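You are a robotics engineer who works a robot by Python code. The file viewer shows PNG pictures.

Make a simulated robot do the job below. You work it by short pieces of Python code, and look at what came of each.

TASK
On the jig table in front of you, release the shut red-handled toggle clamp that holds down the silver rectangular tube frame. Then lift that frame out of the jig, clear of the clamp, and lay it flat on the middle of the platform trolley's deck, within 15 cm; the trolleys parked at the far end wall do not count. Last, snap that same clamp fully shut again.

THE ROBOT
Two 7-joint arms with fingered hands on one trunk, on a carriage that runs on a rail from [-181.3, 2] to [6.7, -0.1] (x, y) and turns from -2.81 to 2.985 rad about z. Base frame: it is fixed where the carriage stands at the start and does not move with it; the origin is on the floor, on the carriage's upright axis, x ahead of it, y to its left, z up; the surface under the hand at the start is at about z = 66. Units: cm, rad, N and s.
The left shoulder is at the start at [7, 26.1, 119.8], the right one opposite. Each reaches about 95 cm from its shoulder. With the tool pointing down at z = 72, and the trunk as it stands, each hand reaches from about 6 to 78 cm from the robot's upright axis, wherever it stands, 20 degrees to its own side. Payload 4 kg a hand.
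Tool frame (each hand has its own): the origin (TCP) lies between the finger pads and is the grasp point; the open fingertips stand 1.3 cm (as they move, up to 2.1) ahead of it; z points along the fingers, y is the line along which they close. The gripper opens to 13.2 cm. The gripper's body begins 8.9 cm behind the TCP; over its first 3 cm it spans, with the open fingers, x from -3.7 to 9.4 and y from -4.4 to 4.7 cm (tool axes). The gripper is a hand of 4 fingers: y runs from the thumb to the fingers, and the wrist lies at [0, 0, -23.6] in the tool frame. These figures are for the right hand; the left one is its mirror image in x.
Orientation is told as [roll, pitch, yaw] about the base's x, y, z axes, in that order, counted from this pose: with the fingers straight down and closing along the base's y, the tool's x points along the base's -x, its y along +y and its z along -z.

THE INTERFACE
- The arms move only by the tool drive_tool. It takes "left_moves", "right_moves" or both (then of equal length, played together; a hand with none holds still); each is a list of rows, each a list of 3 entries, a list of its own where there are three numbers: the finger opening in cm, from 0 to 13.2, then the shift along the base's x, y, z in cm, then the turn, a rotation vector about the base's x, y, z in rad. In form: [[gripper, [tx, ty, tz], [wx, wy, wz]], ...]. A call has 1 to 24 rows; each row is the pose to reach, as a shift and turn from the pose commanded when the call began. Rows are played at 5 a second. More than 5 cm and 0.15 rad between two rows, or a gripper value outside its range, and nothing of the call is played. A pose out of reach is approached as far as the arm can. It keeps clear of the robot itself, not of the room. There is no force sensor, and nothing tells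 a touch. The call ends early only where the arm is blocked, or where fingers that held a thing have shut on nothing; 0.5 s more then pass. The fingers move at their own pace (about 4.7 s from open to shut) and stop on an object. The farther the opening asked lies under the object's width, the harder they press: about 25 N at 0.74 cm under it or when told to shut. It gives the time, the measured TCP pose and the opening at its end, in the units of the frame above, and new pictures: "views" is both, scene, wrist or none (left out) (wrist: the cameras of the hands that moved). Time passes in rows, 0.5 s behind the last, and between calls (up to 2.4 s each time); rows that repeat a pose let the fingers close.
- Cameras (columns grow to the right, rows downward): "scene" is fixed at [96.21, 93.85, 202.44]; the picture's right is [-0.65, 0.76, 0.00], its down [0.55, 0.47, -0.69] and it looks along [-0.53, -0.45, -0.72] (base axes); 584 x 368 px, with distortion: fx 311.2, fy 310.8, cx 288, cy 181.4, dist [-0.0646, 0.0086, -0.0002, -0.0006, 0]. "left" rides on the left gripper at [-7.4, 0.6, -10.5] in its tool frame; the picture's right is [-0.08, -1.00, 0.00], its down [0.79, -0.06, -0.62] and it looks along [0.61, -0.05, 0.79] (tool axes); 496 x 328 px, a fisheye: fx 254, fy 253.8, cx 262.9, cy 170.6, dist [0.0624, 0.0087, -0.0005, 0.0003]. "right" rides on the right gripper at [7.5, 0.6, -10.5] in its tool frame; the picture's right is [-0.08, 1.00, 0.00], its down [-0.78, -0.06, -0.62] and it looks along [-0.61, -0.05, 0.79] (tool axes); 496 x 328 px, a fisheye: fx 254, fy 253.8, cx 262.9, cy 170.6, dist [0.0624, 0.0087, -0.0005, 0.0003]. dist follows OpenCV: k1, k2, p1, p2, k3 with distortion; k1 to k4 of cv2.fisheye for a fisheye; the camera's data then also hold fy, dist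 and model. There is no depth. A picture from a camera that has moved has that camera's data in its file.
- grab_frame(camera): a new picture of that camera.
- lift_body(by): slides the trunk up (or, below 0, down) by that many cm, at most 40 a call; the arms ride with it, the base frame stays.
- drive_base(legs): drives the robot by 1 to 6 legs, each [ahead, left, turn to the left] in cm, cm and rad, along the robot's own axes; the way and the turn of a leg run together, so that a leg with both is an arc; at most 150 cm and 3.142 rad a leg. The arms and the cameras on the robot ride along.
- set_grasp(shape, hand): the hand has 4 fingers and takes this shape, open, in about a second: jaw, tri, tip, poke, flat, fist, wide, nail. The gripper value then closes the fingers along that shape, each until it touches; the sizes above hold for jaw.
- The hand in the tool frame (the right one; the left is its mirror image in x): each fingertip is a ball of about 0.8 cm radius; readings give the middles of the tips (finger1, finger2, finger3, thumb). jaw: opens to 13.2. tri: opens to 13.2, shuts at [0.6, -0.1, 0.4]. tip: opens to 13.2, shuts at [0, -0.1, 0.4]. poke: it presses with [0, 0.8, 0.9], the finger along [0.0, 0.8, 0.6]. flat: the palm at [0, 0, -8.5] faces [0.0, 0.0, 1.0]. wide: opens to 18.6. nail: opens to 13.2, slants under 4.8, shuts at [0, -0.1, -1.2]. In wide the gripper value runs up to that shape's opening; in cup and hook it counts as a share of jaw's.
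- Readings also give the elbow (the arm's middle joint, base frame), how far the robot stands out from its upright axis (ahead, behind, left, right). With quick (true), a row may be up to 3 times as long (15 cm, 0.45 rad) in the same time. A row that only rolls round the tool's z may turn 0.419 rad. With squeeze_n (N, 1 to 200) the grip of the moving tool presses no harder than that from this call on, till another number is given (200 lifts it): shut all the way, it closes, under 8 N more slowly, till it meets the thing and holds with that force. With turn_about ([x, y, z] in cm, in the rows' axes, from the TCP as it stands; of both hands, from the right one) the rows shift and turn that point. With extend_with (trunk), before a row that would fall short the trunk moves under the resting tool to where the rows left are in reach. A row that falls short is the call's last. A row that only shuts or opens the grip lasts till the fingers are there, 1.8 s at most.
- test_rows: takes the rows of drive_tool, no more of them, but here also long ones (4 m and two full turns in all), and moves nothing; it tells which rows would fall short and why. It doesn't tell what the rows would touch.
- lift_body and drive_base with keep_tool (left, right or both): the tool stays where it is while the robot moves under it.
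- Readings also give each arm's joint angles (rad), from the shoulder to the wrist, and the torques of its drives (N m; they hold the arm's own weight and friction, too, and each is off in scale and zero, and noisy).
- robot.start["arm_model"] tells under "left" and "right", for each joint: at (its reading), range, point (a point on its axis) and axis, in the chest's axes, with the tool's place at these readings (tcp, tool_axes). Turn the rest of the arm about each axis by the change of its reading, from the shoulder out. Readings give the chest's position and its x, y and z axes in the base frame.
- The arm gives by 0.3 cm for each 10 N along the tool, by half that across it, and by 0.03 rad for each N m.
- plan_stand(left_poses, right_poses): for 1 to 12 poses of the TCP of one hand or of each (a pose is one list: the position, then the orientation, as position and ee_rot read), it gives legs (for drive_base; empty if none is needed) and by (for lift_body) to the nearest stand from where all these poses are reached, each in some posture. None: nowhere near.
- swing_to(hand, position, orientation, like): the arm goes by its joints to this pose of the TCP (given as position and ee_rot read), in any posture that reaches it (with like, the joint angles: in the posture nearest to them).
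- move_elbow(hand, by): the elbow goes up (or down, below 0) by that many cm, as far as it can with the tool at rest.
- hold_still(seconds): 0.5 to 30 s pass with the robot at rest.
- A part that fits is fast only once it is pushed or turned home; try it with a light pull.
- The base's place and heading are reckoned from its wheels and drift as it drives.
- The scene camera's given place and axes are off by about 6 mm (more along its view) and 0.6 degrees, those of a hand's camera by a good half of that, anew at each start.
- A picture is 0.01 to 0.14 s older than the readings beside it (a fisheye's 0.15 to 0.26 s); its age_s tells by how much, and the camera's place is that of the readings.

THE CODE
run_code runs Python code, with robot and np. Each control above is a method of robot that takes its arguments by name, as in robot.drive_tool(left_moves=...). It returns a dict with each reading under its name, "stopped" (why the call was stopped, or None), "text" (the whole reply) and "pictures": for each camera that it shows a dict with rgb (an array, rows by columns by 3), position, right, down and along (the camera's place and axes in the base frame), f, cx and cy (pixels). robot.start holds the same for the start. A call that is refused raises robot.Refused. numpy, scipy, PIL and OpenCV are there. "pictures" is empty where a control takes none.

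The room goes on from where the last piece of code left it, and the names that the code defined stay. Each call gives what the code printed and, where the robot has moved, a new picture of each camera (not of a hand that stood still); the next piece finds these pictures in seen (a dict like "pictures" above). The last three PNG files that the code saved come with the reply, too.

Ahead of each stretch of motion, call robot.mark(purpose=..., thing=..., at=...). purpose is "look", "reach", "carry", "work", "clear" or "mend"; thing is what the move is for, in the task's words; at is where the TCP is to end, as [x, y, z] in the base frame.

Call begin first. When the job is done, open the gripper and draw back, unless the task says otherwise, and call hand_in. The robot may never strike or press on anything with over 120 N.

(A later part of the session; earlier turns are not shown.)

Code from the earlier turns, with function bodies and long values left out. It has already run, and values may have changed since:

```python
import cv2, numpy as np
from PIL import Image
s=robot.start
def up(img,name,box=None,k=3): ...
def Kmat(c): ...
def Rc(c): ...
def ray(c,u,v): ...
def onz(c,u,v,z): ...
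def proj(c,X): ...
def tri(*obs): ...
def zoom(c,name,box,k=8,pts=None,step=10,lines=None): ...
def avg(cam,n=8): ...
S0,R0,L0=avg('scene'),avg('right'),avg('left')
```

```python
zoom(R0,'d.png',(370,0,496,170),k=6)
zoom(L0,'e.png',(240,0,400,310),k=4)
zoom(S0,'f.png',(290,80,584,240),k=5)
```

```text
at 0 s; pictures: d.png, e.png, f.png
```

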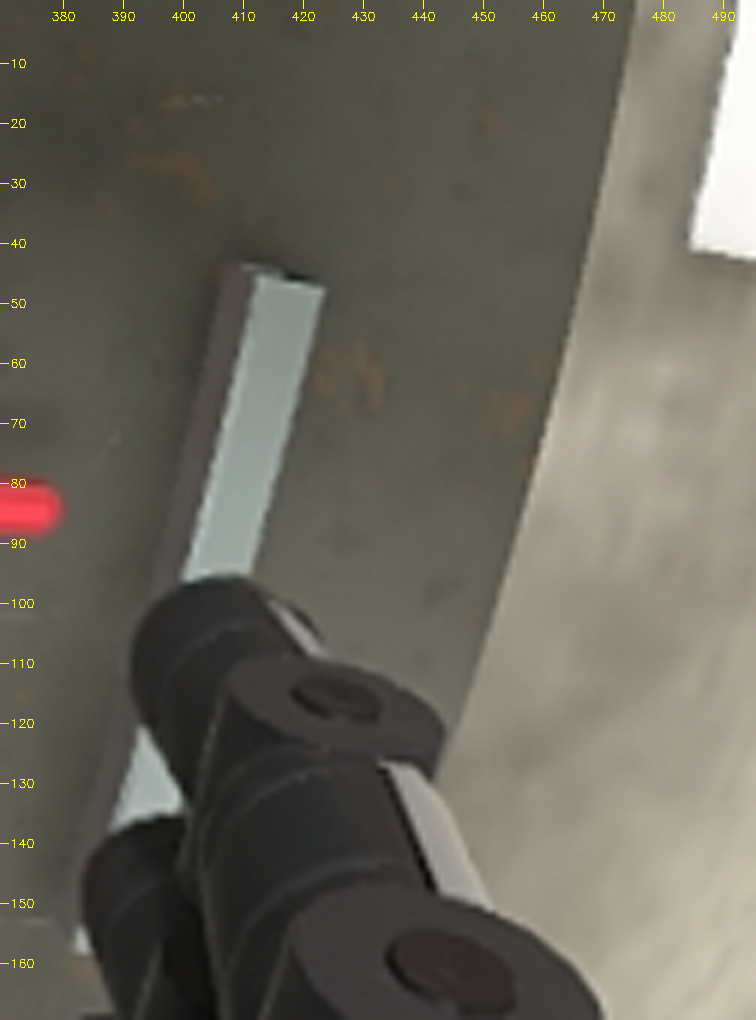

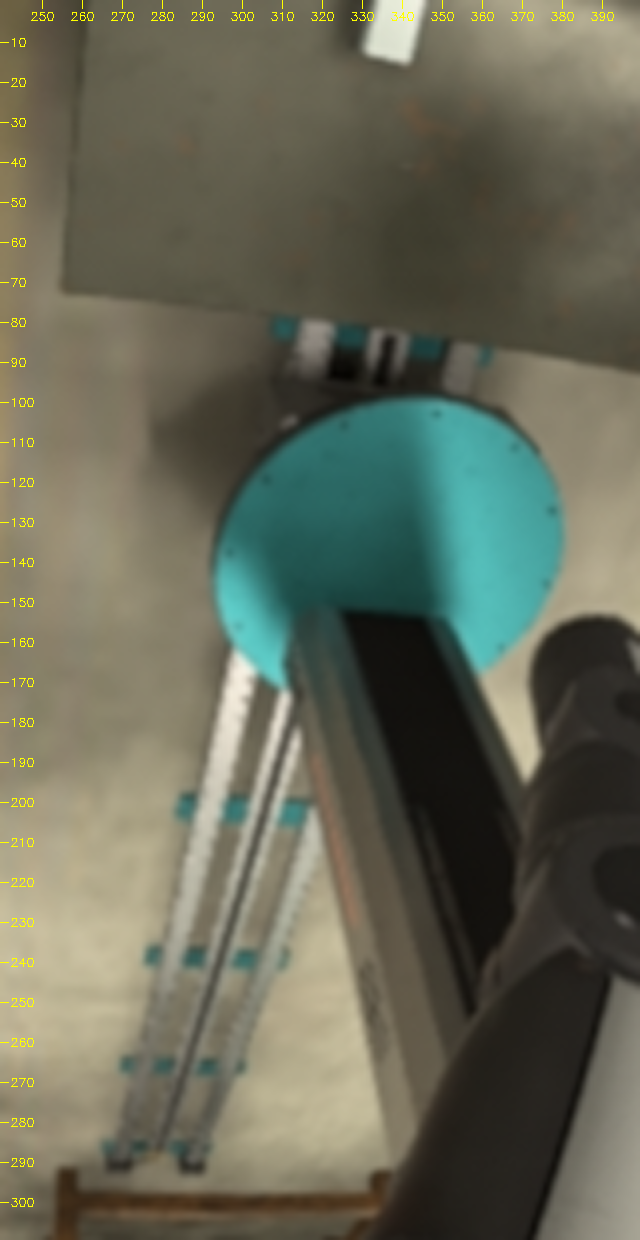

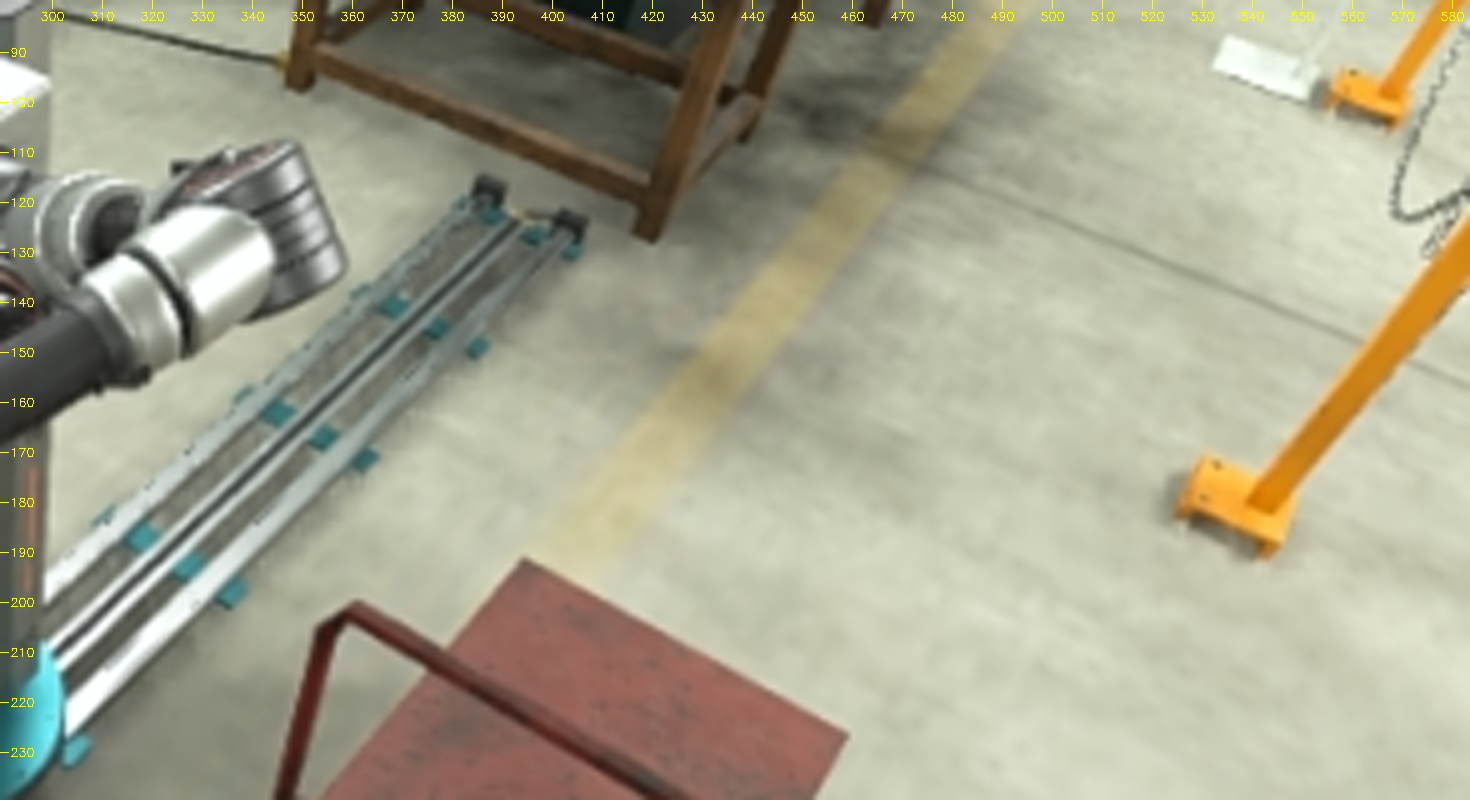

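```python
from scipy.optimize import least_squares
from scipy.spatial.transform import Rotation as Ro
S0['k']='scene';R0['k']='right';L0['k']='left'
def corr(c,p):
    d=dict(c); R=Rc(c); U,_,Vt=np.linalg.svd(R); R=U@Vt
    d['position']=np.array(c['position'])+R@p[:3]; R2=R@Ro.from_rotvec(p[3:]).as_matrix()
    d['right'],d['down'],d['along']=R2.T; return d
OBS={
'f_nl':[(S0,198,215.8),(R0,274.5,4),(L0,450.3,78.3)],
'f_fl':[(S0,127.7,269),(R0,280.3,182)],
'f_fr':[(S0,63.3,191.8),(R0,56.2,189.7)],
'i_nr':[(S0,126,161),(R0,6,78.5)],
'i_fr':[(S0,72.3,191.7),(R0,59.3,181)],
'i_fl':[(S0,130.3,259.5),(R0,265.7,171.3)],
'i_nl':[(S0,189.3,215.7),(R0,256,23.5),(L0,465,68.5)],
'red0':[(S0,189.3,242.8),(R0,344.5,83),(L0,438,6.5)],
'redtip':[(S0,197.2,250.3),(R0,375.5,84.3)],
'spin':[(S0,171.2,225.3),(R0,269.8,86.7),(L0,488.5,27.3)],
'bolt1':[(R0,295.8,66.5),(L0,451.4,23.6)],
'bolt2':[(R0,315.3,66),(L0,438.2,18.7)],
'bolt3':[(S0,182.4,245.9),(L0,443,1.7)],
'pinA':[(R0,308.7,75.5),(L0,457.5,21.3)],
'pinB':[(R0,321.2,75),(L0,450,17.8)],
'pinC':[(R0,331.8,78.8),(L0,444.3,13.2)],
'pinA2':[(R0,308.7,88.5),(L0,461.7,9.3)],
'pinB2':[(R0,320.5,88),(L0,453.5,6.5)],
'tube1':[(S0,226.3,261.8),(R0,412,45.3),(L0,341.8,15.7)],
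'tube2':[(S0,230,265.7),(R0,423.8,47.5),(L0,330,13.3)],
'tube3':[(S0,171.2,305.3),(R0,382,158)],
'tab':[(S0,275.7,264.5),(L0,255,72.3)],
'tr_b':[(S0,394.2,190.8),(L0,221,242.8)],
'tr_f':[(S0,337.5,258.5),(L0,219,140)],
'tr_h1':[(S0,360.3,201),(L0,179,254)],
'tr_h2':[(S0,443.5,251),(L0,53.3,233.5)],
'tr_x':[(S0,347.7,240),(L0,203,174)],
'sl1':[(S0,335.7,198.3),(L0,285.7,201)],
'sl2':[(S0,362.3,171.5),(L0,277.7,238.5)],
'sl3':[(S0,385,149),(L0,271,265.6)],
'stud':[(S0,273.5,248.3),(L0,311.7,104.7)],
}
def T_of(r,h):
    R=Ro.from_euler('xyz',r[h+'_ee_rot']).as_matrix()@np.diag([-1,1,-1.]); return np.array(r[h+'_position']),R
pl,Rl=T_of(s,'left');pr,Rr=T_of(s,'right')
KN=[(S0,pl+Rl@np.array(s['left_fingertips'][i]),uv) for i,uv in enumerate([(264.3,228.5),(269,224),(273.3,220)])]
KN+=[(S0,pr+Rr@np.array(s['right_fingertips'][i]),uv) for i,uv in enumerate([(180.7,170.3),(176,173.5),(171.3,176.3)])]
for c,X,uv in KN: print(proj(c,X),uv)
KI={'scene':0,'left':1,'right':2}
def BA(OBS,extra=None):
    names=list(OBS); X0=np.array([tri(*OBS[n])[0] for n in names])
    def res(v):
        P=v[:18].reshape(3,6); X=v[18:].reshape(-1,3); r=[]
        cache={}
        def C(c):
            if id(c) not in cache: cache[id(c)]=corr(c,P[KI[c['k']]])
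            return cache[id(c)]
        for n,x in zip(names,X):
            for c,u,w in OBS[n]: r+=list((proj(C(c),x)[0]-[u,w])/(0.4 if c['k']=='scene' else 0.6))
        for c,x,uv in KN: r+=list((proj(C(c),x)[0]-uv)/0.8)
        r+=list(P[0]/[.45,.45,.8,.007,.007,.007])
        for i in (1,2): r+=list(P[i]/[.25,.25,.4,.004,.004,.004])
        D=dict(zip(names,X))
        zs=np.array([D[n][2] for n in names if n[:2] in('f_','i_')])
        r+=list((zs-zs.mean())/0.1)
        if extra: r+=list(extra(D))
        return np.array(r)
    o=least_squares(res,np.r_[np.zeros(18),X0.ravel()],loss='soft_l1',x_scale='jac')
    return o.x[:18].reshape(3,6),dict(zip(names,o.x[18:].reshape(-1,3))),o
PC,X,o=BA(OBS)
print(PC,np.sqrt(np.mean(o.fun**2)),np.abs(o.fun).max())
for n in X: print(n,X[n].round(2))
def C(c): return corr(c,PC[KI[c['k']]])
Sc=C(S0)
print('f_nr',onz(Sc,127.7,155.2,X['f_nl'][2]))
zt=(X['tr_b'][2]+X['tr_f'][2])/2
for uv in [(394.2,190.8),(459.3,226.5),(411,309),(337.5,258.5)]: print(onz(Sc,*uv,zt))
```

```text
[[267.612 227.984]] (264.3, 228.5)
[[272.412 224.033]] (269, 224)
[[276.973 219.93 ]] (273.3, 220)
[[184.609 170.61 ]] (180.7, 170.3)
[[180.155 173.612]] (176, 173.5)
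[[175.548 176.506]] (171.3, 176.3)
[[ 0.025 -0.436  0.27  -0.005  0.012  0.002]
 [ 0.268 -0.115 -0.561 -0.001  0.003  0.002]
 [-0.035  0.035 -0.033  0.001  0.001 -0.004]] 0.35200094966536477 1.6638057362064678
f_nl [49.12 -5.83 72.09]
f_fl [90.71 -6.47 72.09]
f_fr [ 89.62 -79.28  72.08]
i_nr [ 51.62 -74.6   72.08]
i_fr [ 86.06 -75.15  72.09]
i_fl [ 87.08 -10.02  72.07]
i_nl [52.42 -9.39 72.08]
red0 [63.76  6.61 75.96]
redtip [63.96 12.94 76.16]
spin [63.56 -7.7  76.73]
bolt1 [61.67 -2.13 70.53]
bolt2 [61.73  1.88 70.54]
bolt3 [65.74  1.71 70.38]
pinA [62.37 -0.17 74.85]
pinB [62.4   2.2  74.99]
pinC [62.99  4.21 75.41]
pinA2 [65.03 -0.19 75.01]
pinB2 [64.98  2.13 75.04]
tube1 [57.19 24.01 68.83]
tube2 [57.39 26.85 69.19]
tube3 [87.28 21.56 69.08]
tab [41.37 41.48 65.23]
tr_b [-73.09  56.56  32.64]
tr_f [ 0.84 55.35 32.03]
tr_h1 [-0.56 59.18 88.78]
tr_h2 [  0.29 101.12  88.53]
tr_x [-0.12 58.26 54.54]
sl1 [-62.91  15.36   2.3 ]
sl2 [-107.15   15.57    1.29]
sl3 [-150.78   16.46    0.96]
stud [15.84 15.51 20.87]
f_nr [ 47.986 -78.865  72.092]
[-73.46   56.457  32.332]
[-72.595 106.252  32.332]
[  1.215 104.736  32.332]
[ 0.914 55.404 32.332]
at 0 s; pictures: none, as the robot has not moved
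```

```python
Rcam=C(R0);Lcam=C(L0)
pts=[onz(Sc,82.5,163,z) for z in range(70,165,5)]
for p in pts: print(p.round(1),proj(Rcam,p).round(0))
zoom(Rcam,'a.png',(0,150,496,328),k=3,pts=pts[:12],step=20)
zoom(Sc,'b.png',(0,0,150,368),k=4,step=20)
print('right clamp bolts',[onz(Rcam,*uv,70.5).round(1) for uv in [(8,110.3),(0.5,112.6),(14,122.6),(7,124.5)]])
print('welder plate corner bolt',tri((Sc,61.5,318.5),(Rcam,262.3,235.3)))
print('stops L',[onz(Rcam,*uv,70.5).round(1) for uv in [(279.3,39),(284,57.5),(282,149.5),(286,163)]])
print('stop',tri((Rcam,281.7,39),(Lcam,453.5,50.3)),tri((Rcam,282,57.5),(Lcam,458.3,35.5)))
print('stops near',[onz(Rcam,*uv,70.5).round(1) for uv in [(187.5,7),(206,8.5),(26,52),(36,50)]])
print('stops far',[onz(Sc,*uv,70.5).round(1) for uv in [(107.5,253),(112,258),(70.5,206.5),(74,210.5)]])
print('bearers',[onz(Rcam,*uv,68.6).round(1) for uv in [(233,26),(250,25),(18,75),(27,71)]])
print('blue',onz(Sc,90,157,67))
```

```text
[ 70.4 -97.7  70. ] [[ -2. 144.]]
[ 71.3 -90.5  75. ] [[  1. 153.]]
[ 72.3 -83.2  80. ] [[  5. 163.]]
[ 73.3 -76.   85. ] [[  9. 175.]]
[ 74.2 -68.8  90. ] [[ 15. 190.]]
[ 75.2 -61.6  95. ] [[ 22. 208.]]
[ 76.1 -54.4 100. ] [[ 32. 230.]]
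[ 77.1 -47.2 105. ] [[ 46. 258.]]
[ 78.1 -40.  110. ] [[ 66. 292.]]
[ 79.  -32.8 115. ] [[ 94. 333.]]
[ 80.  -25.5 120. ] [[134. 382.]]
[ 80.9 -18.3 125. ] [[189. 435.]]
[ 81.9 -11.1 130. ] [[255. 485.]]
[ 82.9  -3.9 135. ] [[328. 525.]]
[ 83.8   3.3 140. ] [[399. 553.]]
[ 84.8  10.5 145. ] [[462. 570.]]
[ 85.7  17.7 150. ] [[516. 579.]]
[ 86.7  24.9 155. ] [[562. 582.]]
[ 87.7  32.2 160. ] [[600. 583.]]
right clamp bolts [array([ 60.4, -82.4,  70.5]), array([ 60.4, -86.5,  70.5]), array([ 64.6, -82.5,  70.5]), array([ 64.6, -86.4,  70.5])]
welder plate corner bolt (array([123.73, -13.69,  63.74]), [0.12, 0.12])
stops L [array([55.9, -5.2, 70.5]), array([59.7, -4.5, 70.5]), array([81.8, -5.7, 70.5]), array([86. , -4.8, 70.5])]
stop (array([55.82, -4.77, 71.03]), [0.03, 0.03]) (array([59.56, -4.88, 70.89]), [0.03, 0.03])
stops near [array([ 47.8, -22. ,  70.5]), array([ 48.6, -18.5,  70.5]), array([ 47.4, -65.1,  70.5]), array([ 47.9, -61.5,  70.5])]
stops far [array([ 92.6, -22.9,  70.5]), array([ 92.5, -18.7,  70.5]), array([ 91.6, -66.8,  70.5]), array([ 91.6, -62.4,  70.5])]
bearers [array([ 52.8, -14.1,  68.6]), array([ 53. , -10.7,  68.6]), array([ 52.2, -73.6,  68.6]), array([ 52.1, -69.5,  68.6])]
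blue [  63.723 -103.862   67.   ]
at 0 s; pictures: a.png, b.png
```

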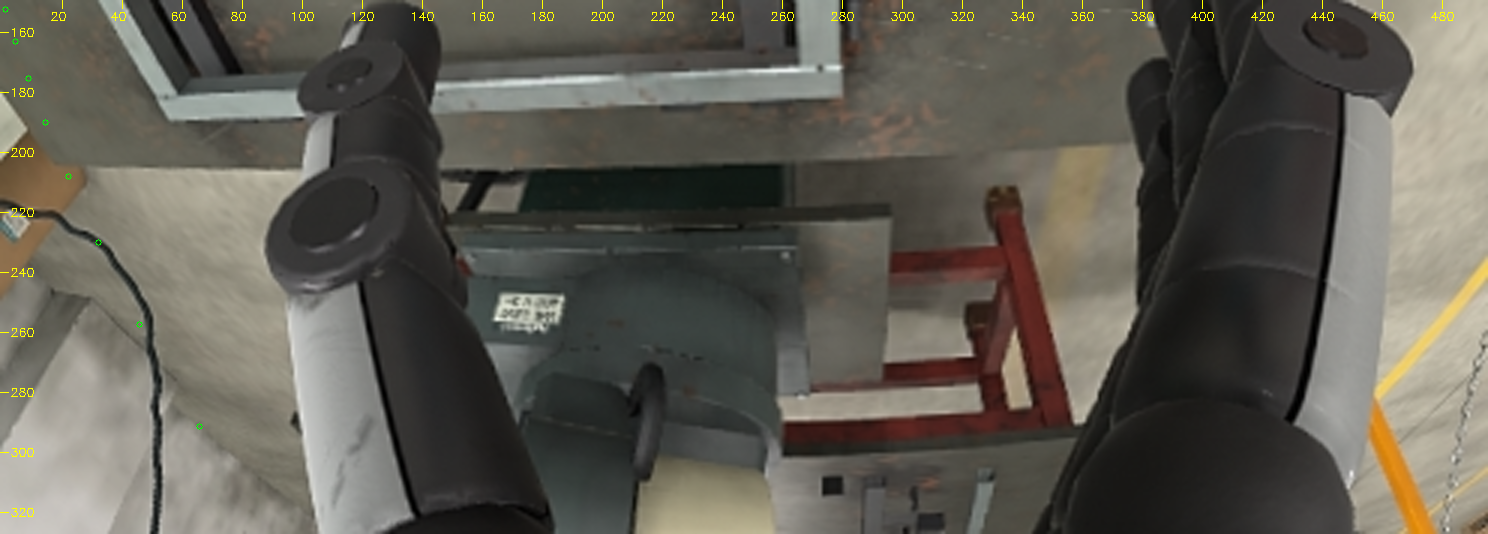

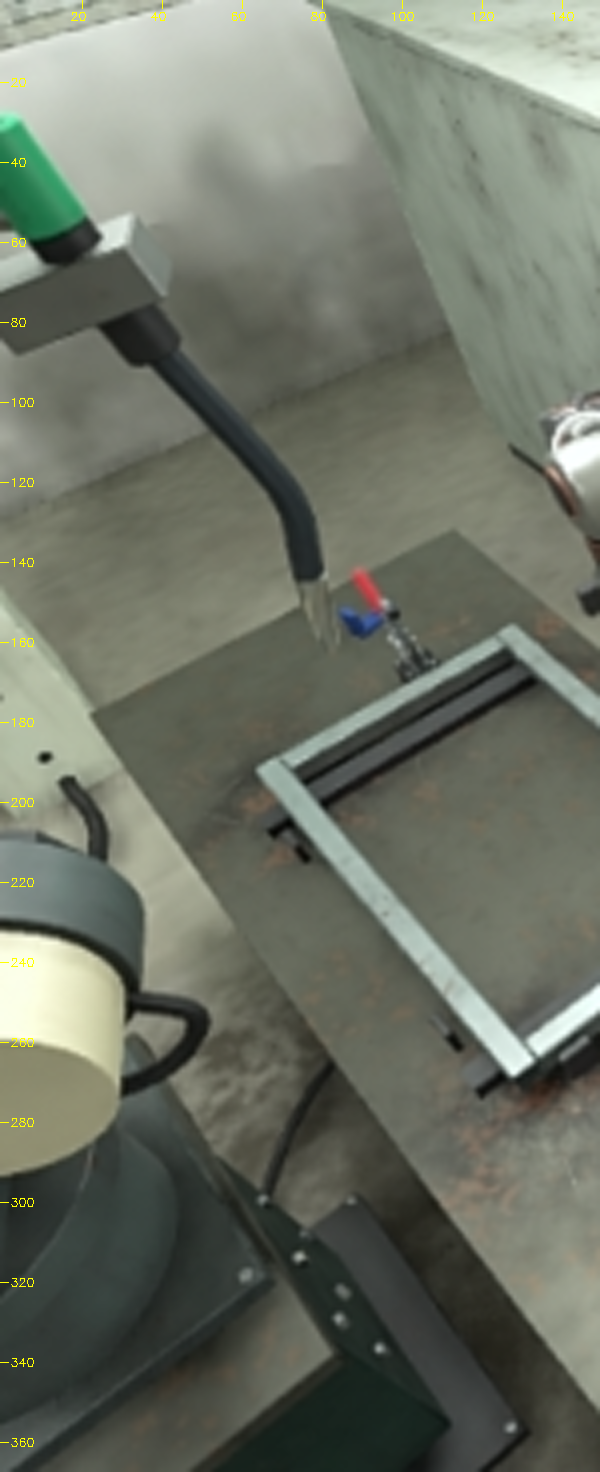

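```python
def onx(c,u,v,x):
    o,d=ray(c,u,v); return o+d*(x-o[0])/d[0]
for x in (62.2,62.5,62.8):
    print(x,[onx(Sc,*uv,x).round(1) for uv in [(89.3,143.3),(94.3,152),(98,153),(95.5,150)]])
def ony(c,u,v,y):
    o,d=ray(c,u,v); return o+d*(y-o[1])/d[1]
L=[]
for yp,zp in [(4.2,75.0),(2.2,75.0)]:
    arc=[]
    for a in np.radians(np.arange(0,101,10)):
        for (y,z) in [(12.9,76.1)]:
            dy,dz=y-yp,z-zp
            yy=yp+dy*np.cos(a)-dz*np.sin(a); zz=zp+dy*np.sin(a)+dz*np.cos(a)
            arc.append([62.45,-84.6-yy,zz])
    print(proj(Sc,arc).round(1).tolist()); L+=arc
zoom(Sc,'a.png',(75,130,125,180),k=20,step=5,pts=L)
zoom(Sc,'b.png',(355,10,470,70),k=12,step=10)
zoom(Rcam,'c.png',(0,95,40,140),k=20,step=5)
```

```text
62.2 [array([ 62.2, -91.2,  84.4]), array([ 62.2, -91. ,  77.6]), array([ 62.2, -82.5,  81.5]), array([ 62.2, -84.7,  82.6])]
62.5 [array([ 62.5, -89.6,  85.5]), array([ 62.5, -89.3,  78.7]), array([ 62.5, -80.9,  82.5]), array([ 62.5, -83.1,  83.7])]
62.8 [array([ 62.8, -87.9,  86.5]), array([ 62.8, -87.7,  79.8]), array([ 62.8, -79.4,  83.6]), array([ 62.8, -81.5,  84.8])]
[[90.2, 149.6], [89.4, 148.0], [88.8, 146.7], [88.5, 145.6], [88.4, 144.9], [88.7, 144.5], [89.1, 144.5], [89.9, 144.9], [90.9, 145.7], [92.0, 146.8], [93.4, 148.2]]
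[[90.2, 149.6], [89.2, 147.6], [88.4, 145.9], [88.0, 144.6], [87.9, 143.6], [88.1, 143.1], [88.6, 143.0], [89.5, 143.4], [90.7, 144.3], [92.1, 145.6], [93.8, 147.3]]
at 0 s; pictures: a.png, b.png, c.png
```

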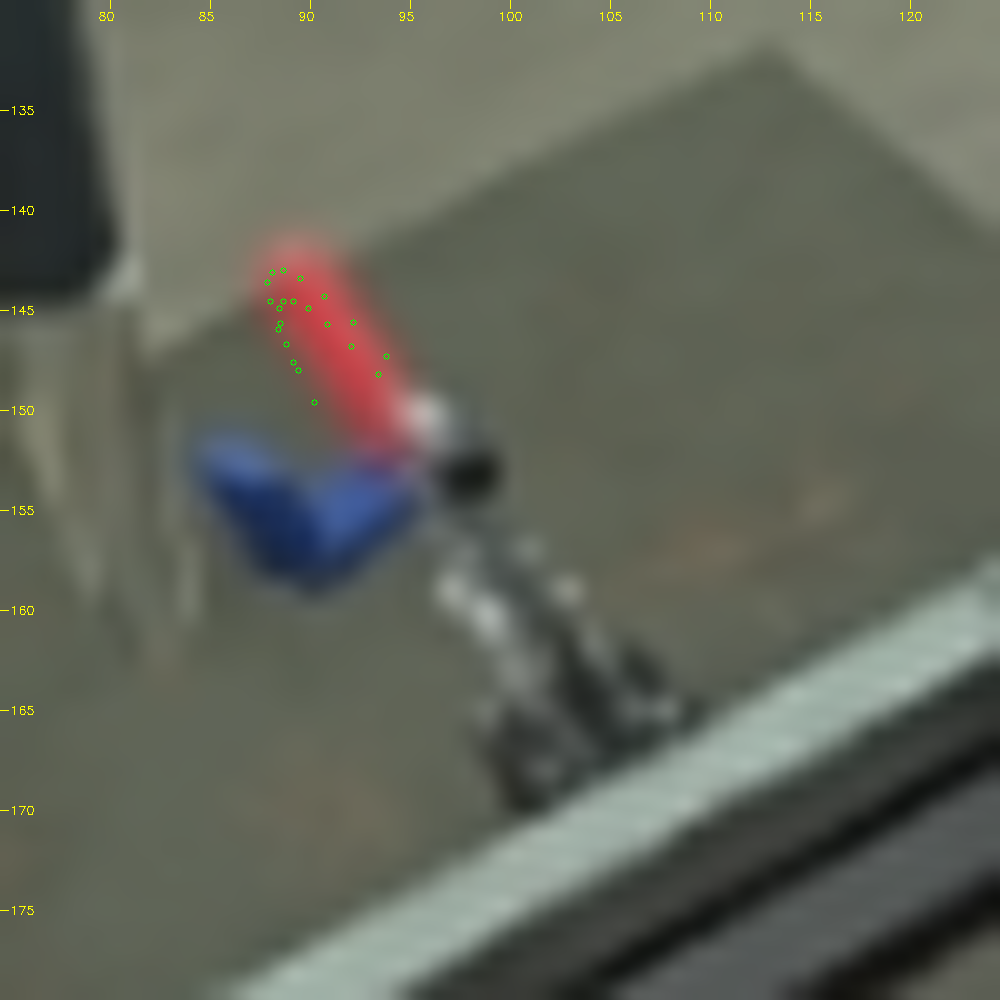

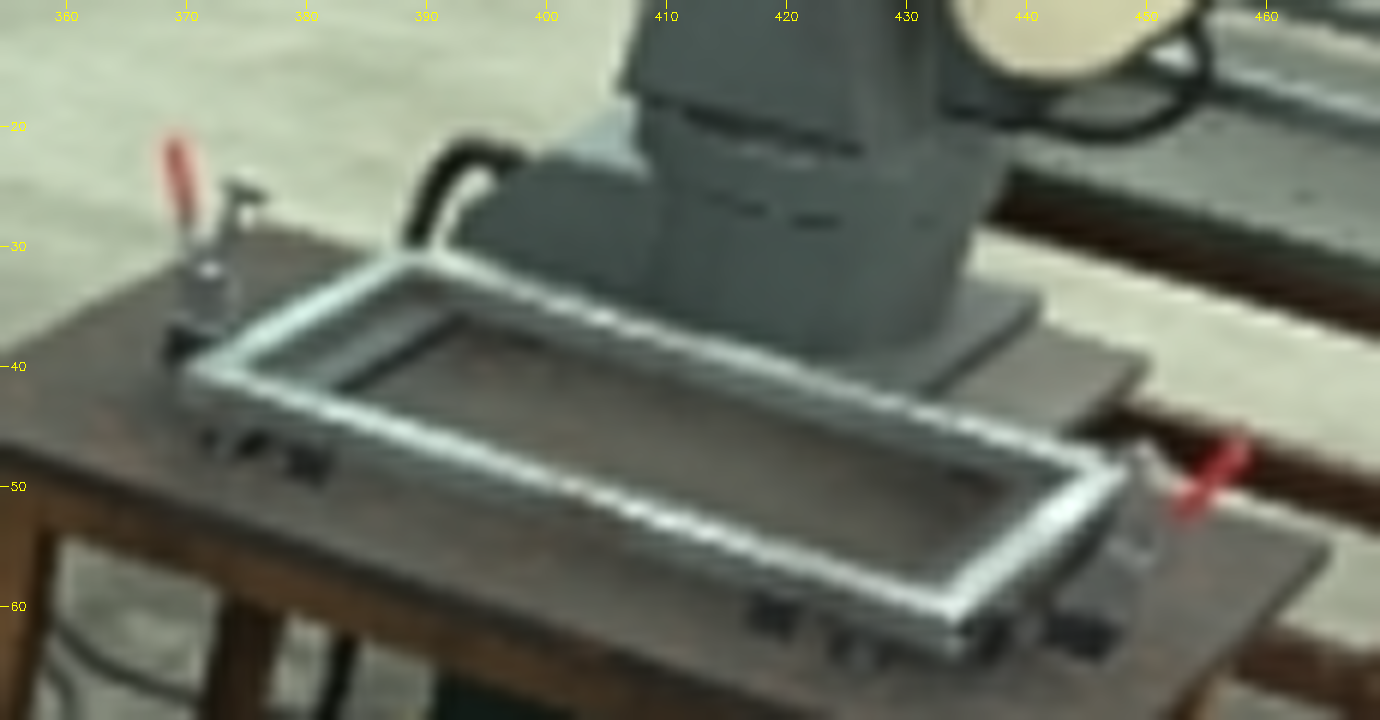

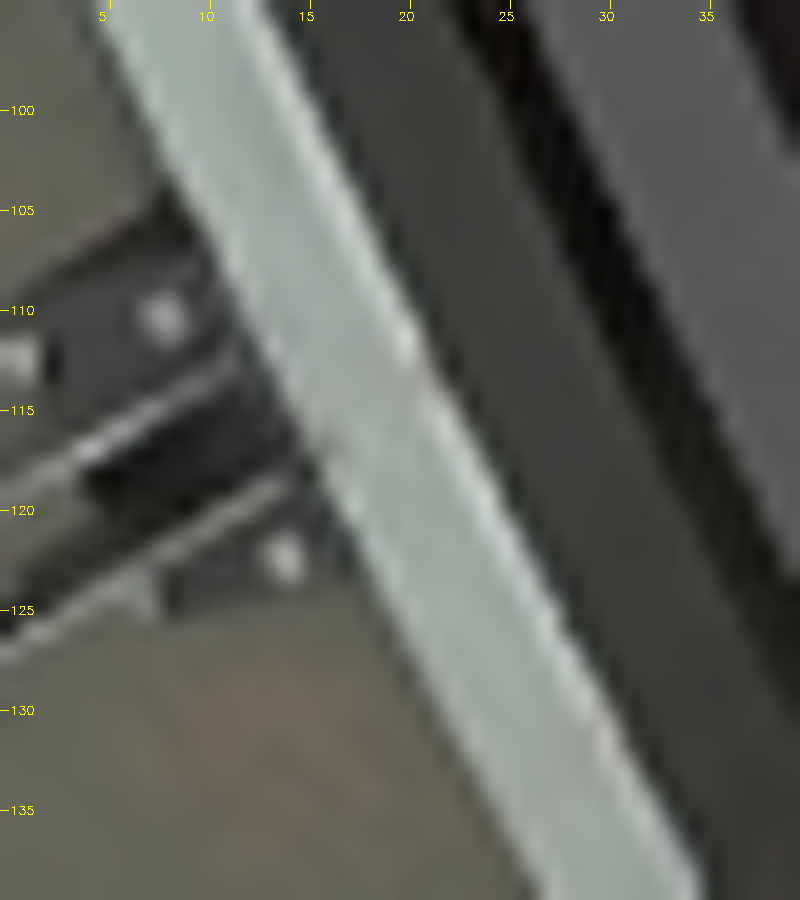

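```python
print('cabinet',[onz(Sc,*uv,0).round(0) for uv in [(195.5,162),(232,139.5),(128,113)]])
cb=onz(Sc,195.5,162,0); print(ony(Sc,160,37,cb[1]))
print('table',[onz(Sc,*uv,66).round(0) for uv in [(113,131.7),(23,178),(275.7,264.5)]])
from scipy.spatial.transform import Slerp
from scipy.interpolate import PchipInterpolator
D0=np.diag([-1,1,-1.])
Rx=lambda a:Ro.from_rotvec([a,0,0]);Ry=lambda a:Ro.from_rotvec([0,a,0]);Rz=lambda a:Ro.from_rotvec([0,0,a])
CMD={}
def sync(r,hands=('left','right')):
    for h in hands:
        g=CMD[h][2] if h in CMD else 13.2
        CMD[h]=[np.array(r[h+'_position'],float),Ro.from_euler('xyz',r[h+'_ee_rot']),g]
sync(s); last=s
def path(h,way,n,ease=True,gfrac=1.0):
    # way: list of (pos,rot,grip); smooth path from commanded pose
    W=[tuple(CMD[h])]+list(way)
    P=np.array([w[0] for w in W],float); Rs=Ro.concatenate([w[1] for w in W]); G=[w[2] for w in W]
    d=[max(np.linalg.norm(P[i+1]-P[i])/5,(Rs[i+1]*Rs[i].inv()).magnitude()/0.15,1e-3) for i in range(len(W)-1)]
    t=np.r_[0,np.cumsum(d)];t/=t[-1]
    u=np.arange(1,n+1)/n
    if ease:
        v=np.minimum(1,np.minimum(np.arange(1,n+1),np.arange(n,0,-1))/3.); u=np.cumsum(v)/v.sum()
    u=np.clip(u,0,1)
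    return [(PchipInterpolator(t,P)(x),Slerp(t,Rs)(x),float(np.interp(x,t,G))) for x in u]
def rows(h,poses):
    p0,r0,_=CMD[h]
    return [[round(float(g),2),[float(a) for a in (np.array(p)-p0)],[float(a) for a in (r*r0.inv()).as_rotvec()]] for p,r,g in poses]
def show(r):
    print('stopped:',r['stopped'],'t',r['time'])
    for h in('left','right'):
        print(h,r[h+'_position'],r[h+'_ee_rot'],'w',r[h+'_width'],'elbow',r[h+'_elbow'],'\n   q',r[h+'_joint angles'],'\n   tau',r[h+'_joint torques'],'\n   tips',r[h+'_fingertips'])
    print('base',r['robot x, y, heading'],'chest',r['chest position'],r['trunk travel left (down, up)'])
def play(left=None,right=None,test=False,**kw):
    global last
    a={}
    if left: a['left_moves']=rows('left',left)
    if right: a['right_moves']=rows('right',right)
    if test:
        r=robot.test_rows(**a); print(r['text']); return r
    r=robot.drive_tool(**a,**kw); last=r
    if left: CMD['left']=[np.array(left[-1][0],float),left[-1][1],left[-1][2]]
    if right: CMD['right']=[np.array(right[-1][0],float),right[-1][1],right[-1][2]]
    show(r)
    if r['stopped']: print(r['text'])
    return r
YAW=-0.0153
Rcl=Rz(YAW)*Rx(-np.radians(48))*Rz(np.pi/2)
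zt_=Rcl.apply([0,0,-1])
preL=np.array([63.9,10.7,76.0])-11*zt_
TILT=np.radians(10)
RgR=Rz(YAW)*Ry(-TILT)*Rz(-np.pi/2); RgL=Rz(YAW)*Ry(-TILT)*Rz(np.pi/2)
print(zt_,preL,RgR.apply([0,0,-1]))
preR=np.array([50.1,-58.5,69.8])-14*RgR.apply([0,0,-1])
pl_=path('left',[(preL,Rcl,6)],18); pr_=path('right',[(preR,RgR,8.5)],18)
play(pl_,pr_,test=True)
```

```text
cabinet [array([ -16., -114.,   -0.]), array([ -62., -113.,    0.]), array([ -18., -242.,    0.])]
[ -14.913 -114.041  118.992]
table [array([  39., -119.,   66.]), array([ 102., -120.,   66.]), array([42., 42., 66.])]
[-0.011 -0.743 -0.669] [64.025 18.874 83.36 ] [ 0.174 -0.003 -0.985]
left hand would fall short: row 14, 15, 16, 17, 18 (row 14: joint 1, 2 at its end (1 is at the shoulder); short by 2.7 cm and 0.105 rad; another posture of the arm reaches the last pose; with extend_with the robot looks for a place from which the rows are in reach)
left fingertips at the last pose, as now bent (base frame): [[56.7, 20.1, 81.3], [56.6, 18.6, 83.0], [56.6, 17.0, 84.7], [71.6, 18.4, 83.1]]
right fingertips at the last pose, as now bent (base frame): [[55.1, -56.3, 84.4], [55.1, -58.6, 84.4], [55.1, -60.9, 84.4], [40.4, -58.4, 81.9]]
at 0 s; pictures: scene
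```

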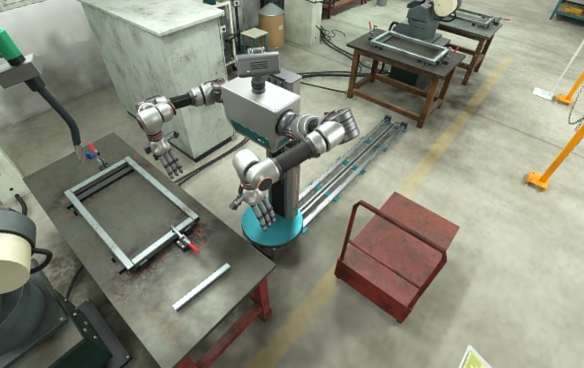

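```python
AM=s['arm_model']
def rodr(a,t):
    K=np.array([[0,-a[2],a[1]],[a[2],0,-a[0]],[-a[1],a[0],0]]); return np.eye(3)+np.sin(t)*K+(1-np.cos(t))*K@K
def fk(h,q,base=(0,0,0,119.9)):
    m=AM[h]; R=np.eye(3); t=np.zeros(3); pts=[];axs=[]
    for i in range(7):
        a=np.array(m['axis'][i]);a/=np.linalg.norm(a); p=np.array(m['point'][i])
        pts.append(R@p+t); axs.append(R@a)
        Ri=rodr(a,q[i]-m['at'][i]); t=t+R@(p-Ri@p); R=R@Ri
    B=rodr([0,0,1],base[2]); o=np.array([base[0],base[1],base[3]])
    T=R@np.array(m['tool_axes']).T
    return B@(R@np.array(m['tcp'])+t)+o,Ro.from_matrix(B@T@D0),np.array(pts)@B.T+o,np.array(axs)@B.T
def ik(h,p,r,q0,base=(0,0,0,119.9),w=0.05):
    lo,hi=np.array(AM[h]['range']).T
    def f(q):
        P,Rr,_,_=fk(h,q,base); return np.r_[P-p,30*(Rr*r.inv()).as_rotvec(),w*(q-np.array(q0))]
    o=least_squares(f,np.clip(q0,lo+.02,hi-.02),bounds=(lo+.01,hi-.01))
    return o.x,np.linalg.norm(o.fun[:6])
def rep(h,p,r,q0,base,name=''):
    q,e=ik(h,np.array(p,float),r,q0,base); _,_,pts,_=fk(h,q,base)
    print(name,h,'q',q.round(2),'err %.2f'%e,'sh',pts[1].round(0),'elb',pts[3].round(0),'wr',pts[5].round(0),'d %.1f'%np.linalg.norm(pts[5]-pts[1])); return q
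B0=(0,0,0,119.9)
rng=np.random.default_rng(0)
for q3 in(-2,-1.5,-1,-.5,0,1):
  for q5 in (-1.5,1.5):
    rep('left',preL,Rcl,[1.1,0.3,q3,1.0,q5,0,0],B0)
print()
rep('right',preR,RgR,s['right_joint angles'],B0)
```

```text
left q [ 1.18  0.73 -1.63  1.06 -0.74  1.04 -0.11] err 0.00 sh [  7.  26. 120.] elb [ 35.  49. 108.] wr [64. 36. 99.] d 61.8
 left q [ 1.63  0.61 -2.56  1.24  0.16  0.82 -0.58] err 0.00 sh [  7.  26. 120.] elb [ 39.  46. 119.] wr [64. 36. 99.] d 61.8
 left q [ 1.07  0.71 -1.4   1.04 -0.91  1.12 -0.05] err 0.00 sh [  7.  26. 120.] elb [ 34.  48. 106.] wr [64. 36. 99.] d 61.8
 left q [ 1.63  0.61 -2.56  1.24  0.16  0.82 -0.58] err 0.00 sh [  7.  26. 120.] elb [ 39.  46. 119.] wr [64. 36. 99.] d 61.8
 left q [ 0.96  0.68 -1.16  1.02 -1.1   1.21  0.  ] err 0.00 sh [  7.  26. 120.] elb [ 33.  47. 103.] wr [64. 36. 99.] d 61.8
 left q [ 1.54  0.66 -2.37  1.2  -0.06  0.85 -0.45] err 0.00 sh [  7.  26. 120.] elb [ 38.  47. 117.] wr [64. 36. 99.] d 61.8
 left q [ 0.87  0.62 -0.92  1.   -1.29  1.31  0.04] err 0.00 sh [  7.  26. 120.] elb [ 32.  46. 101.] wr [64. 36. 99.] d 61.8
 left q [ 1.43  0.71 -2.14  1.14 -0.3   0.89 -0.32] err 0.00 sh [  7.  26. 120.] elb [ 36.  48. 114.] wr [64. 36. 99.] d 61.8
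 left q [ 0.79  0.55 -0.67  0.99 -1.48  1.42  0.06] err 0.00 sh [  7.  26. 120.] elb [32. 44. 98.] wr [64. 36. 99.] d 61.8
 left q [ 1.42 -0.39  2.    1.41  2.01  1.83 -1.14] err 0.00 sh [  7.  26. 120.] elb [ 42.  15. 113.] wr [64. 36. 99.] d 61.8
 left q [ 0.68  0.37 -0.23  1.   -1.87  1.65  0.04] err 0.00 sh [  7.  26. 120.] elb [31. 39. 95.] wr [64. 36. 99.] d 61.8
 left q [ 1.14  0.21  1.18  0.04  2.85  1.65 -0.48] err 7.04 sh [  7.  26. 120.] elb [ 40.  37. 106.] wr [73. 38. 96.] d 70.8

 right q [ 1.12  1.53 -1.5   1.94  1.32 -1.07  0.5 ] err 0.00 sh [  7. -26. 120.] elb [ 11. -63. 118.] wr [ 44. -58. 107.] d 50.5
at 0 s; pictures: none, as the robot has not moved
```

```python
qL=rep('left',preL,Rcl,[1.3,0.73,-1.9,1.1,-0.5,0.95,-0.2],B0)
q0=np.array(s['left_joint angles'])
for u in np.linspace(0,1,9):
    P,Rr,pts,_=fk('left',q0+(qL-q0)*u); print(P.round(0),pts[3].round(0),pts[5].round(0))
q=rep('left',[63.9,10.7,76],Rcl,qL,B0,'grasp')
q=rep('left',[63.8,3.5,83.5],Rx(0.7)*Rcl,q,B0,'open')
B1=(6,-0.1,np.radians(-49),107)
q=rep('left',[88.7,-26.5,69.8],RgL,q,B1,'pick')
qr=rep('right',[50.1,-58.5,69.8],RgR,[1.12,1.0,-1.5,1.2,1.32,-1.07,0.5],B1,'pick')
for th in (40,45,50):
  for xr in (-40,-46):
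    B2=(xr,0.4,np.radians(th),58)
    rep('left',[-40-16,78+19.1,35],Rz(np.pi/2)*RgL,q,B2,'place %d %d'%(th,xr))
    rep('right',[-40+16,78-19.1,35],Rz(np.pi/2)*RgR,qr,B2,'place')
```

```text
left q [ 1.31  0.73 -1.9   1.1  -0.51  0.96 -0.21] err 0.00 sh [  7.  26. 120.] elb [ 36.  49. 111.] wr [64. 36. 99.] d 61.8
[ 51.  41. 115.] [ 20.  53. 142.] [ 51.  41. 139.]
[ 49.  50. 114.] [ 14.  58. 138.] [ 47.  54. 137.]
[ 48.  56. 109.] [ 10.  62. 131.] [ 43.  64. 130.]
[ 48.  57. 102.] [  9.  63. 124.] [ 42.  69. 121.]
[50. 53. 94.] [ 11.  63. 117.] [ 43.  68. 111.]
[54. 46. 88.] [ 16.  61. 111.] [ 48.  63. 103.]
[58. 36. 85.] [ 22.  58. 108.] [54. 55. 98.]
[61. 27. 83.] [ 29.  54. 108.] [60. 46. 97.]
[64. 19. 83.] [ 36.  49. 111.] [64. 36. 99.]
grasp left q [ 1.18  0.54 -1.9   0.99 -0.49  0.83 -0.24] err 0.00 sh [  7.  26. 120.] elb [ 38.  43. 106.] wr [64. 28. 92.] d 63.7
open left q [ 1.7   0.12 -2.36  1.05 -0.86  0.92  0.61] err 0.00 sh [  7.  26. 120.] elb [ 44.  29. 123.] wr [ 64.   7. 107.] d 61.7
pick left q [ 1.61  0.5  -2.54  0.6  -0.83  1.    0.78] err 0.00 sh [ 30.  12. 107.] elb [ 65.  -3. 106.] wr [ 85. -26.  93.] d 67.8
pick right q [ 1.33  0.15 -1.56  1.08  1.36 -1.26  0.1 ] err 0.00 sh [ -9. -23. 107.] elb [ 13. -52.  98.] wr [ 46. -58.  93.] d 67.2
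place 40 -40 left q [ 1.99  1.21 -2.56  0.53 -1.    1.24  0.06] err 0.00 sh [-51.  25.  58.] elb [-62.  60.  62.] wr [-56.  93.  58.] d 68.3
place right q [ 1.57 -0.39 -1.61  1.29  1.42 -1.32  0.84] err 5.23 sh [-18. -15.  58.] elb [-3. 19. 58.] wr [-21.  49.  58.] d 64.3
place 40 -46 left q [ 1.95  1.12 -2.56  0.55 -0.96  1.23  0.15] err 0.00 sh [-57.  25.  58.] elb [-65.  61.  62.] wr [-56.  93.  58.] d 68.1
place right q [ 1.57 -0.39 -1.6   1.15  1.46 -1.35  0.7 ] err 3.11 sh [-24. -15.  58.] elb [-9. 19. 58.] wr [-23.  51.  58.] d 66.3
place 45 -40 left q [ 1.85  1.05 -2.54  0.43 -0.85  1.25  0.02] err 0.00 sh [-54.  24.  58.] elb [-61.  60.  61.] wr [-56.  93.  58.] d 69.2
place right q [ 1.58 -0.39 -1.6   1.2   1.44 -1.38  0.84] err 2.38 sh [-17. -13.  58.] elb [-5. 22. 58.] wr [-23.  52.  58.] d 65.6
place 45 -46 left q [ 1.82  0.96 -2.54  0.42 -0.83  1.25  0.11] err 0.00 sh [-60.  24.  58.] elb [-64.  61.  61.] wr [-56.  93.  58.] d 69.3
place right q [ 1.58 -0.39 -1.6   1.06  1.48 -1.41  0.69] err 0.29 sh [-23. -13.  58.] elb [-11.  22.  58.] wr [-24.  54.  58.] d 67.6
place 50 -40 left q [ 1.68  0.85 -2.52  0.19 -0.69  1.32 -0.05] err 0.00 sh [-55.  23.  58.] elb [-59.  60.  58.] wr [-56.  93.  58.] d 70.5
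place right q [ 1.51 -0.37 -1.51  1.14  1.35 -1.5   0.83] err 0.00 sh [-15. -11.  58.] elb [-7. 25. 56.] wr [-24.  55.  58.] d 66.4
place 50 -46 left q [ 1.61  0.73 -2.56  0.07 -0.61  1.37 -0.01] err 0.03 sh [-61.  23.  58.] elb [-61.  60.  57.] wr [-56.  93.  58.] d 70.6
place right q [ 1.51 -0.27 -1.51  1.18  1.37 -1.49  0.76] err 0.00 sh [-21. -11.  58.] elb [-9. 24. 56.] wr [-24.  55.  58.] d 65.9
at 0 s; pictures: none, as the robot has not moved
```

```python
E=lambda r:[float(a) for a in r.as_euler('xyz')]
F=lambda p:[round(float(a),2) for a in p]
r=robot.plan_stand(left_poses=[[-56,97.1,35]+E(Rz(np.pi/2)*RgL)],right_poses=[[-24,58.9,35]+E(Rz(np.pi/2)*RgR)]); print(r['text'])
r=robot.plan_stand(left_poses=[[88.7,-26.5,69.8]+E(RgL)],right_poses=[[50.1,-58.5,69.8]+E(RgR)]); print(r['text'])
robot.mark(purpose='reach',thing='red handle of the shut toggle clamp',at=F(preL))
last=robot.swing_to(hand='left',position=F(preL),orientation=E(Rcl),like=F(qL)); show(last)
CMD['left']=[preL.copy(),Rcl,13.2]
L1=avg('left');L1['k']='left'
zoom(C(L1),'a.png',(0,0,496,328),k=3,step=20,pts=[onz(Sc,82.5,163,z) for z in range(100,150,5)])
```

```text
legs: None
by: None
legs: None
by: None
stopped: None t 3.9
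left [64.09, 18.91, 83.32] [0.0, 0.845, 1.558] w 13.21 elbow [35.54, 48.94, 110.65] 
   q [1.283, 0.731, -1.847, 1.094, -0.552, 0.97, -0.188] 
   tau [18.82, 2.48, 6.09, -0.11, 1.4, 0.19, 0.04] 
   tips [[-2.34, 7.31, 0.49], [-0.04, 7.44, 0.49], [2.32, 7.45, 0.52], [-0.01, -7.57, 0.4]]
right [55.17, -8.24, 111.68] [0.0, 0.0, 0.001] w 13.21 elbow [42.75, -36.57, 120.94] 
   q [1.559, 0.368, -1.108, 1.819, 1.679, -2.016, -0.098] 
   tau [31.3, 0.1, 5.86, -0.13, -0.93, 0.33, -0.03] 
   tips [[2.34, 7.41, 0.49], [0.04, 7.37, 0.58], [-2.3, 7.4, 0.5], [-0.05, -7.45, 0.41]]
base [-0.05, -0.24, -0.002] chest [-0.03, 0.06, 119.95] [-67.6, 26.4]
at 4 s; pictures: scene, left, a.png
```

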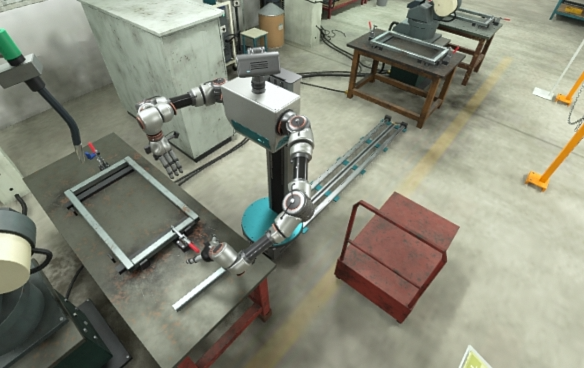

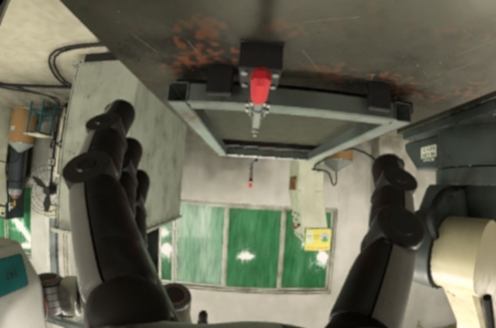

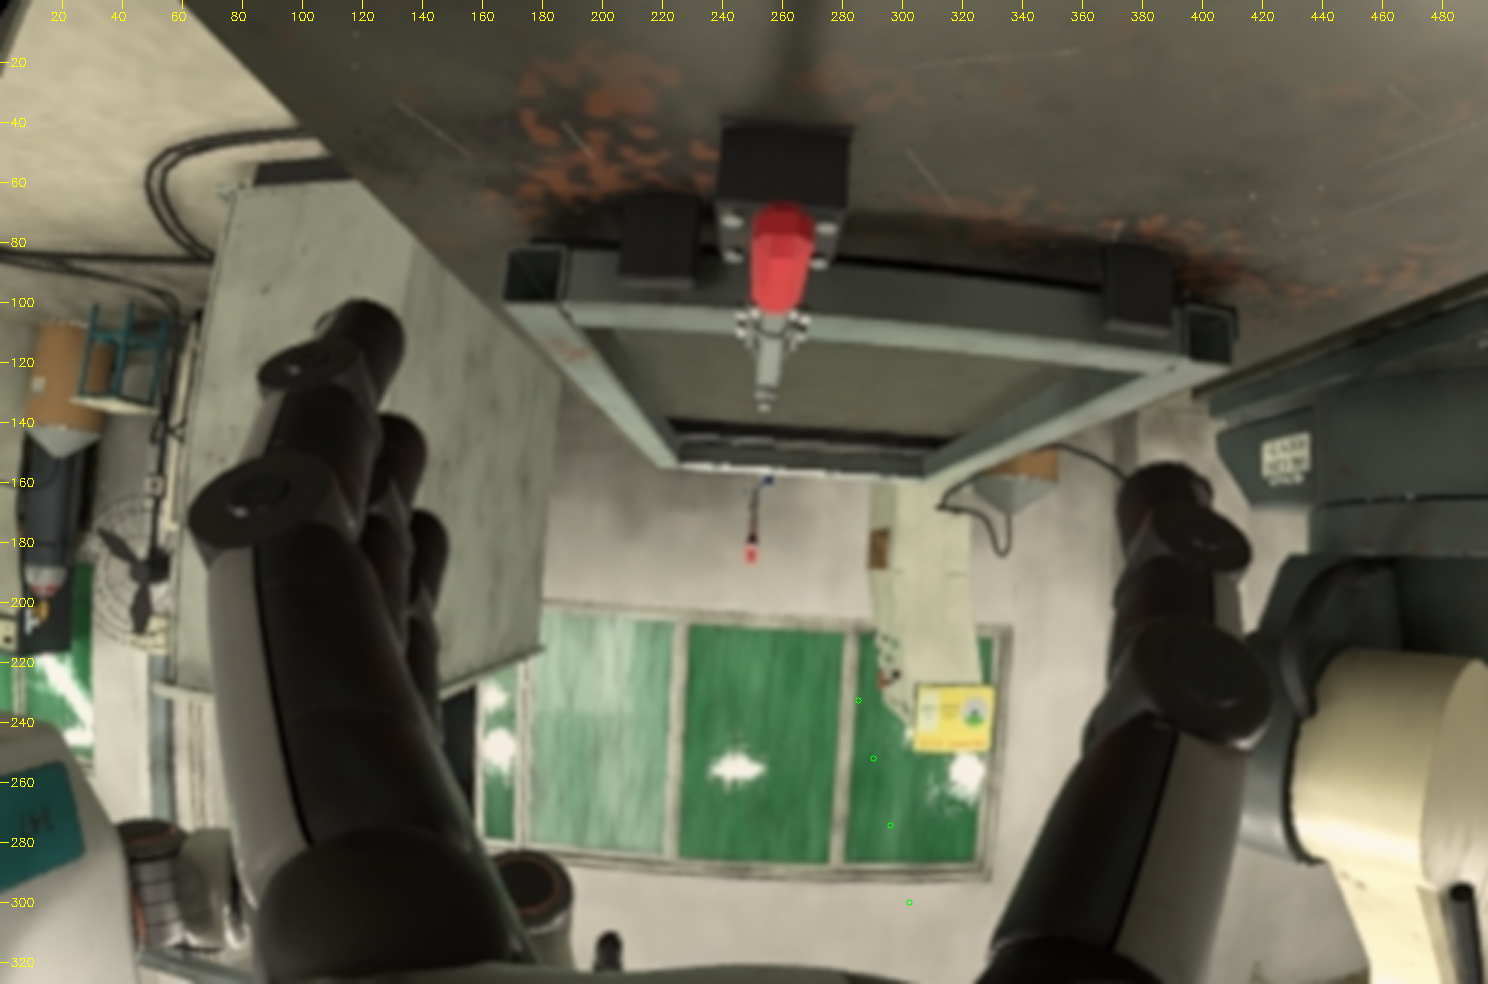

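```python
zoom(C(L1),'a.png',(160,55,300,195),k=8,pts=[X[n] for n in ['f_nl','red0','redtip','spin','bolt1','bolt2','bolt3','pinA','pinB','pinA2','pinB2','i_nl']])
zoom(C(L1),'b.png',(290,70,430,170),k=8,pts=[X[n] for n in ['f_fl','f_fr','i_fl','i_fr']])
S1=avg('scene');S1['k']='scene'
p_,R_=T_of(last,'left')
zoom(C(S1),'c.png',(165,215,265,285),k=10,pts=[p_+R_@np.array(t) for t in last['left_fingertips']])
def tobase(p,r,Bfrom,Bto):
    d=Rz(Bto[2]-Bfrom[2]); return d.apply(np.array(p)-[Bfrom[0],Bfrom[1],Bfrom[3]])+[Bto[0],Bto[1],Bto[3]],d*r
def tst(pl,rl,pr,rr,B,Bnow=B0):
    a=tobase(pl,rl,B,Bnow);b=tobase(pr,rr,B,Bnow)
    t=robot.test_rows(left_moves=rows('left',[(a[0],a[1],5)]),right_moves=rows('right',[(b[0],b[1],5)]))['text']
    print(np.round(B,2),[l for l in t.split('\n') if 'fingertips' not in l])
tst([88.7,-26.5,69.8],RgL,[50.1,-58.5,69.8],RgR,B1)
for th,xr in [(45,-50),(45,-55),(42,-52),(48,-50)]:
    tst([-56,97.1,35],Rz(np.pi/2)*RgL,[-24,58.9,35],Rz(np.pi/2)*RgR,(xr,0.5,np.radians(th),58))
```

```text
[  6.    -0.1   -0.86 107.  ] ['every row is in reach']
[-50.     0.5    0.79  58.  ] ['every row is in reach']
[-55.     0.5    0.79  58.  ] ['every row is in reach']
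[-52.     0.5    0.73  58.  ] ['every row is in reach']
[-50.     0.5    0.84  58.  ] ['every row is in reach']
at 4 s; pictures: scene, a.png, b.png, c.png
```

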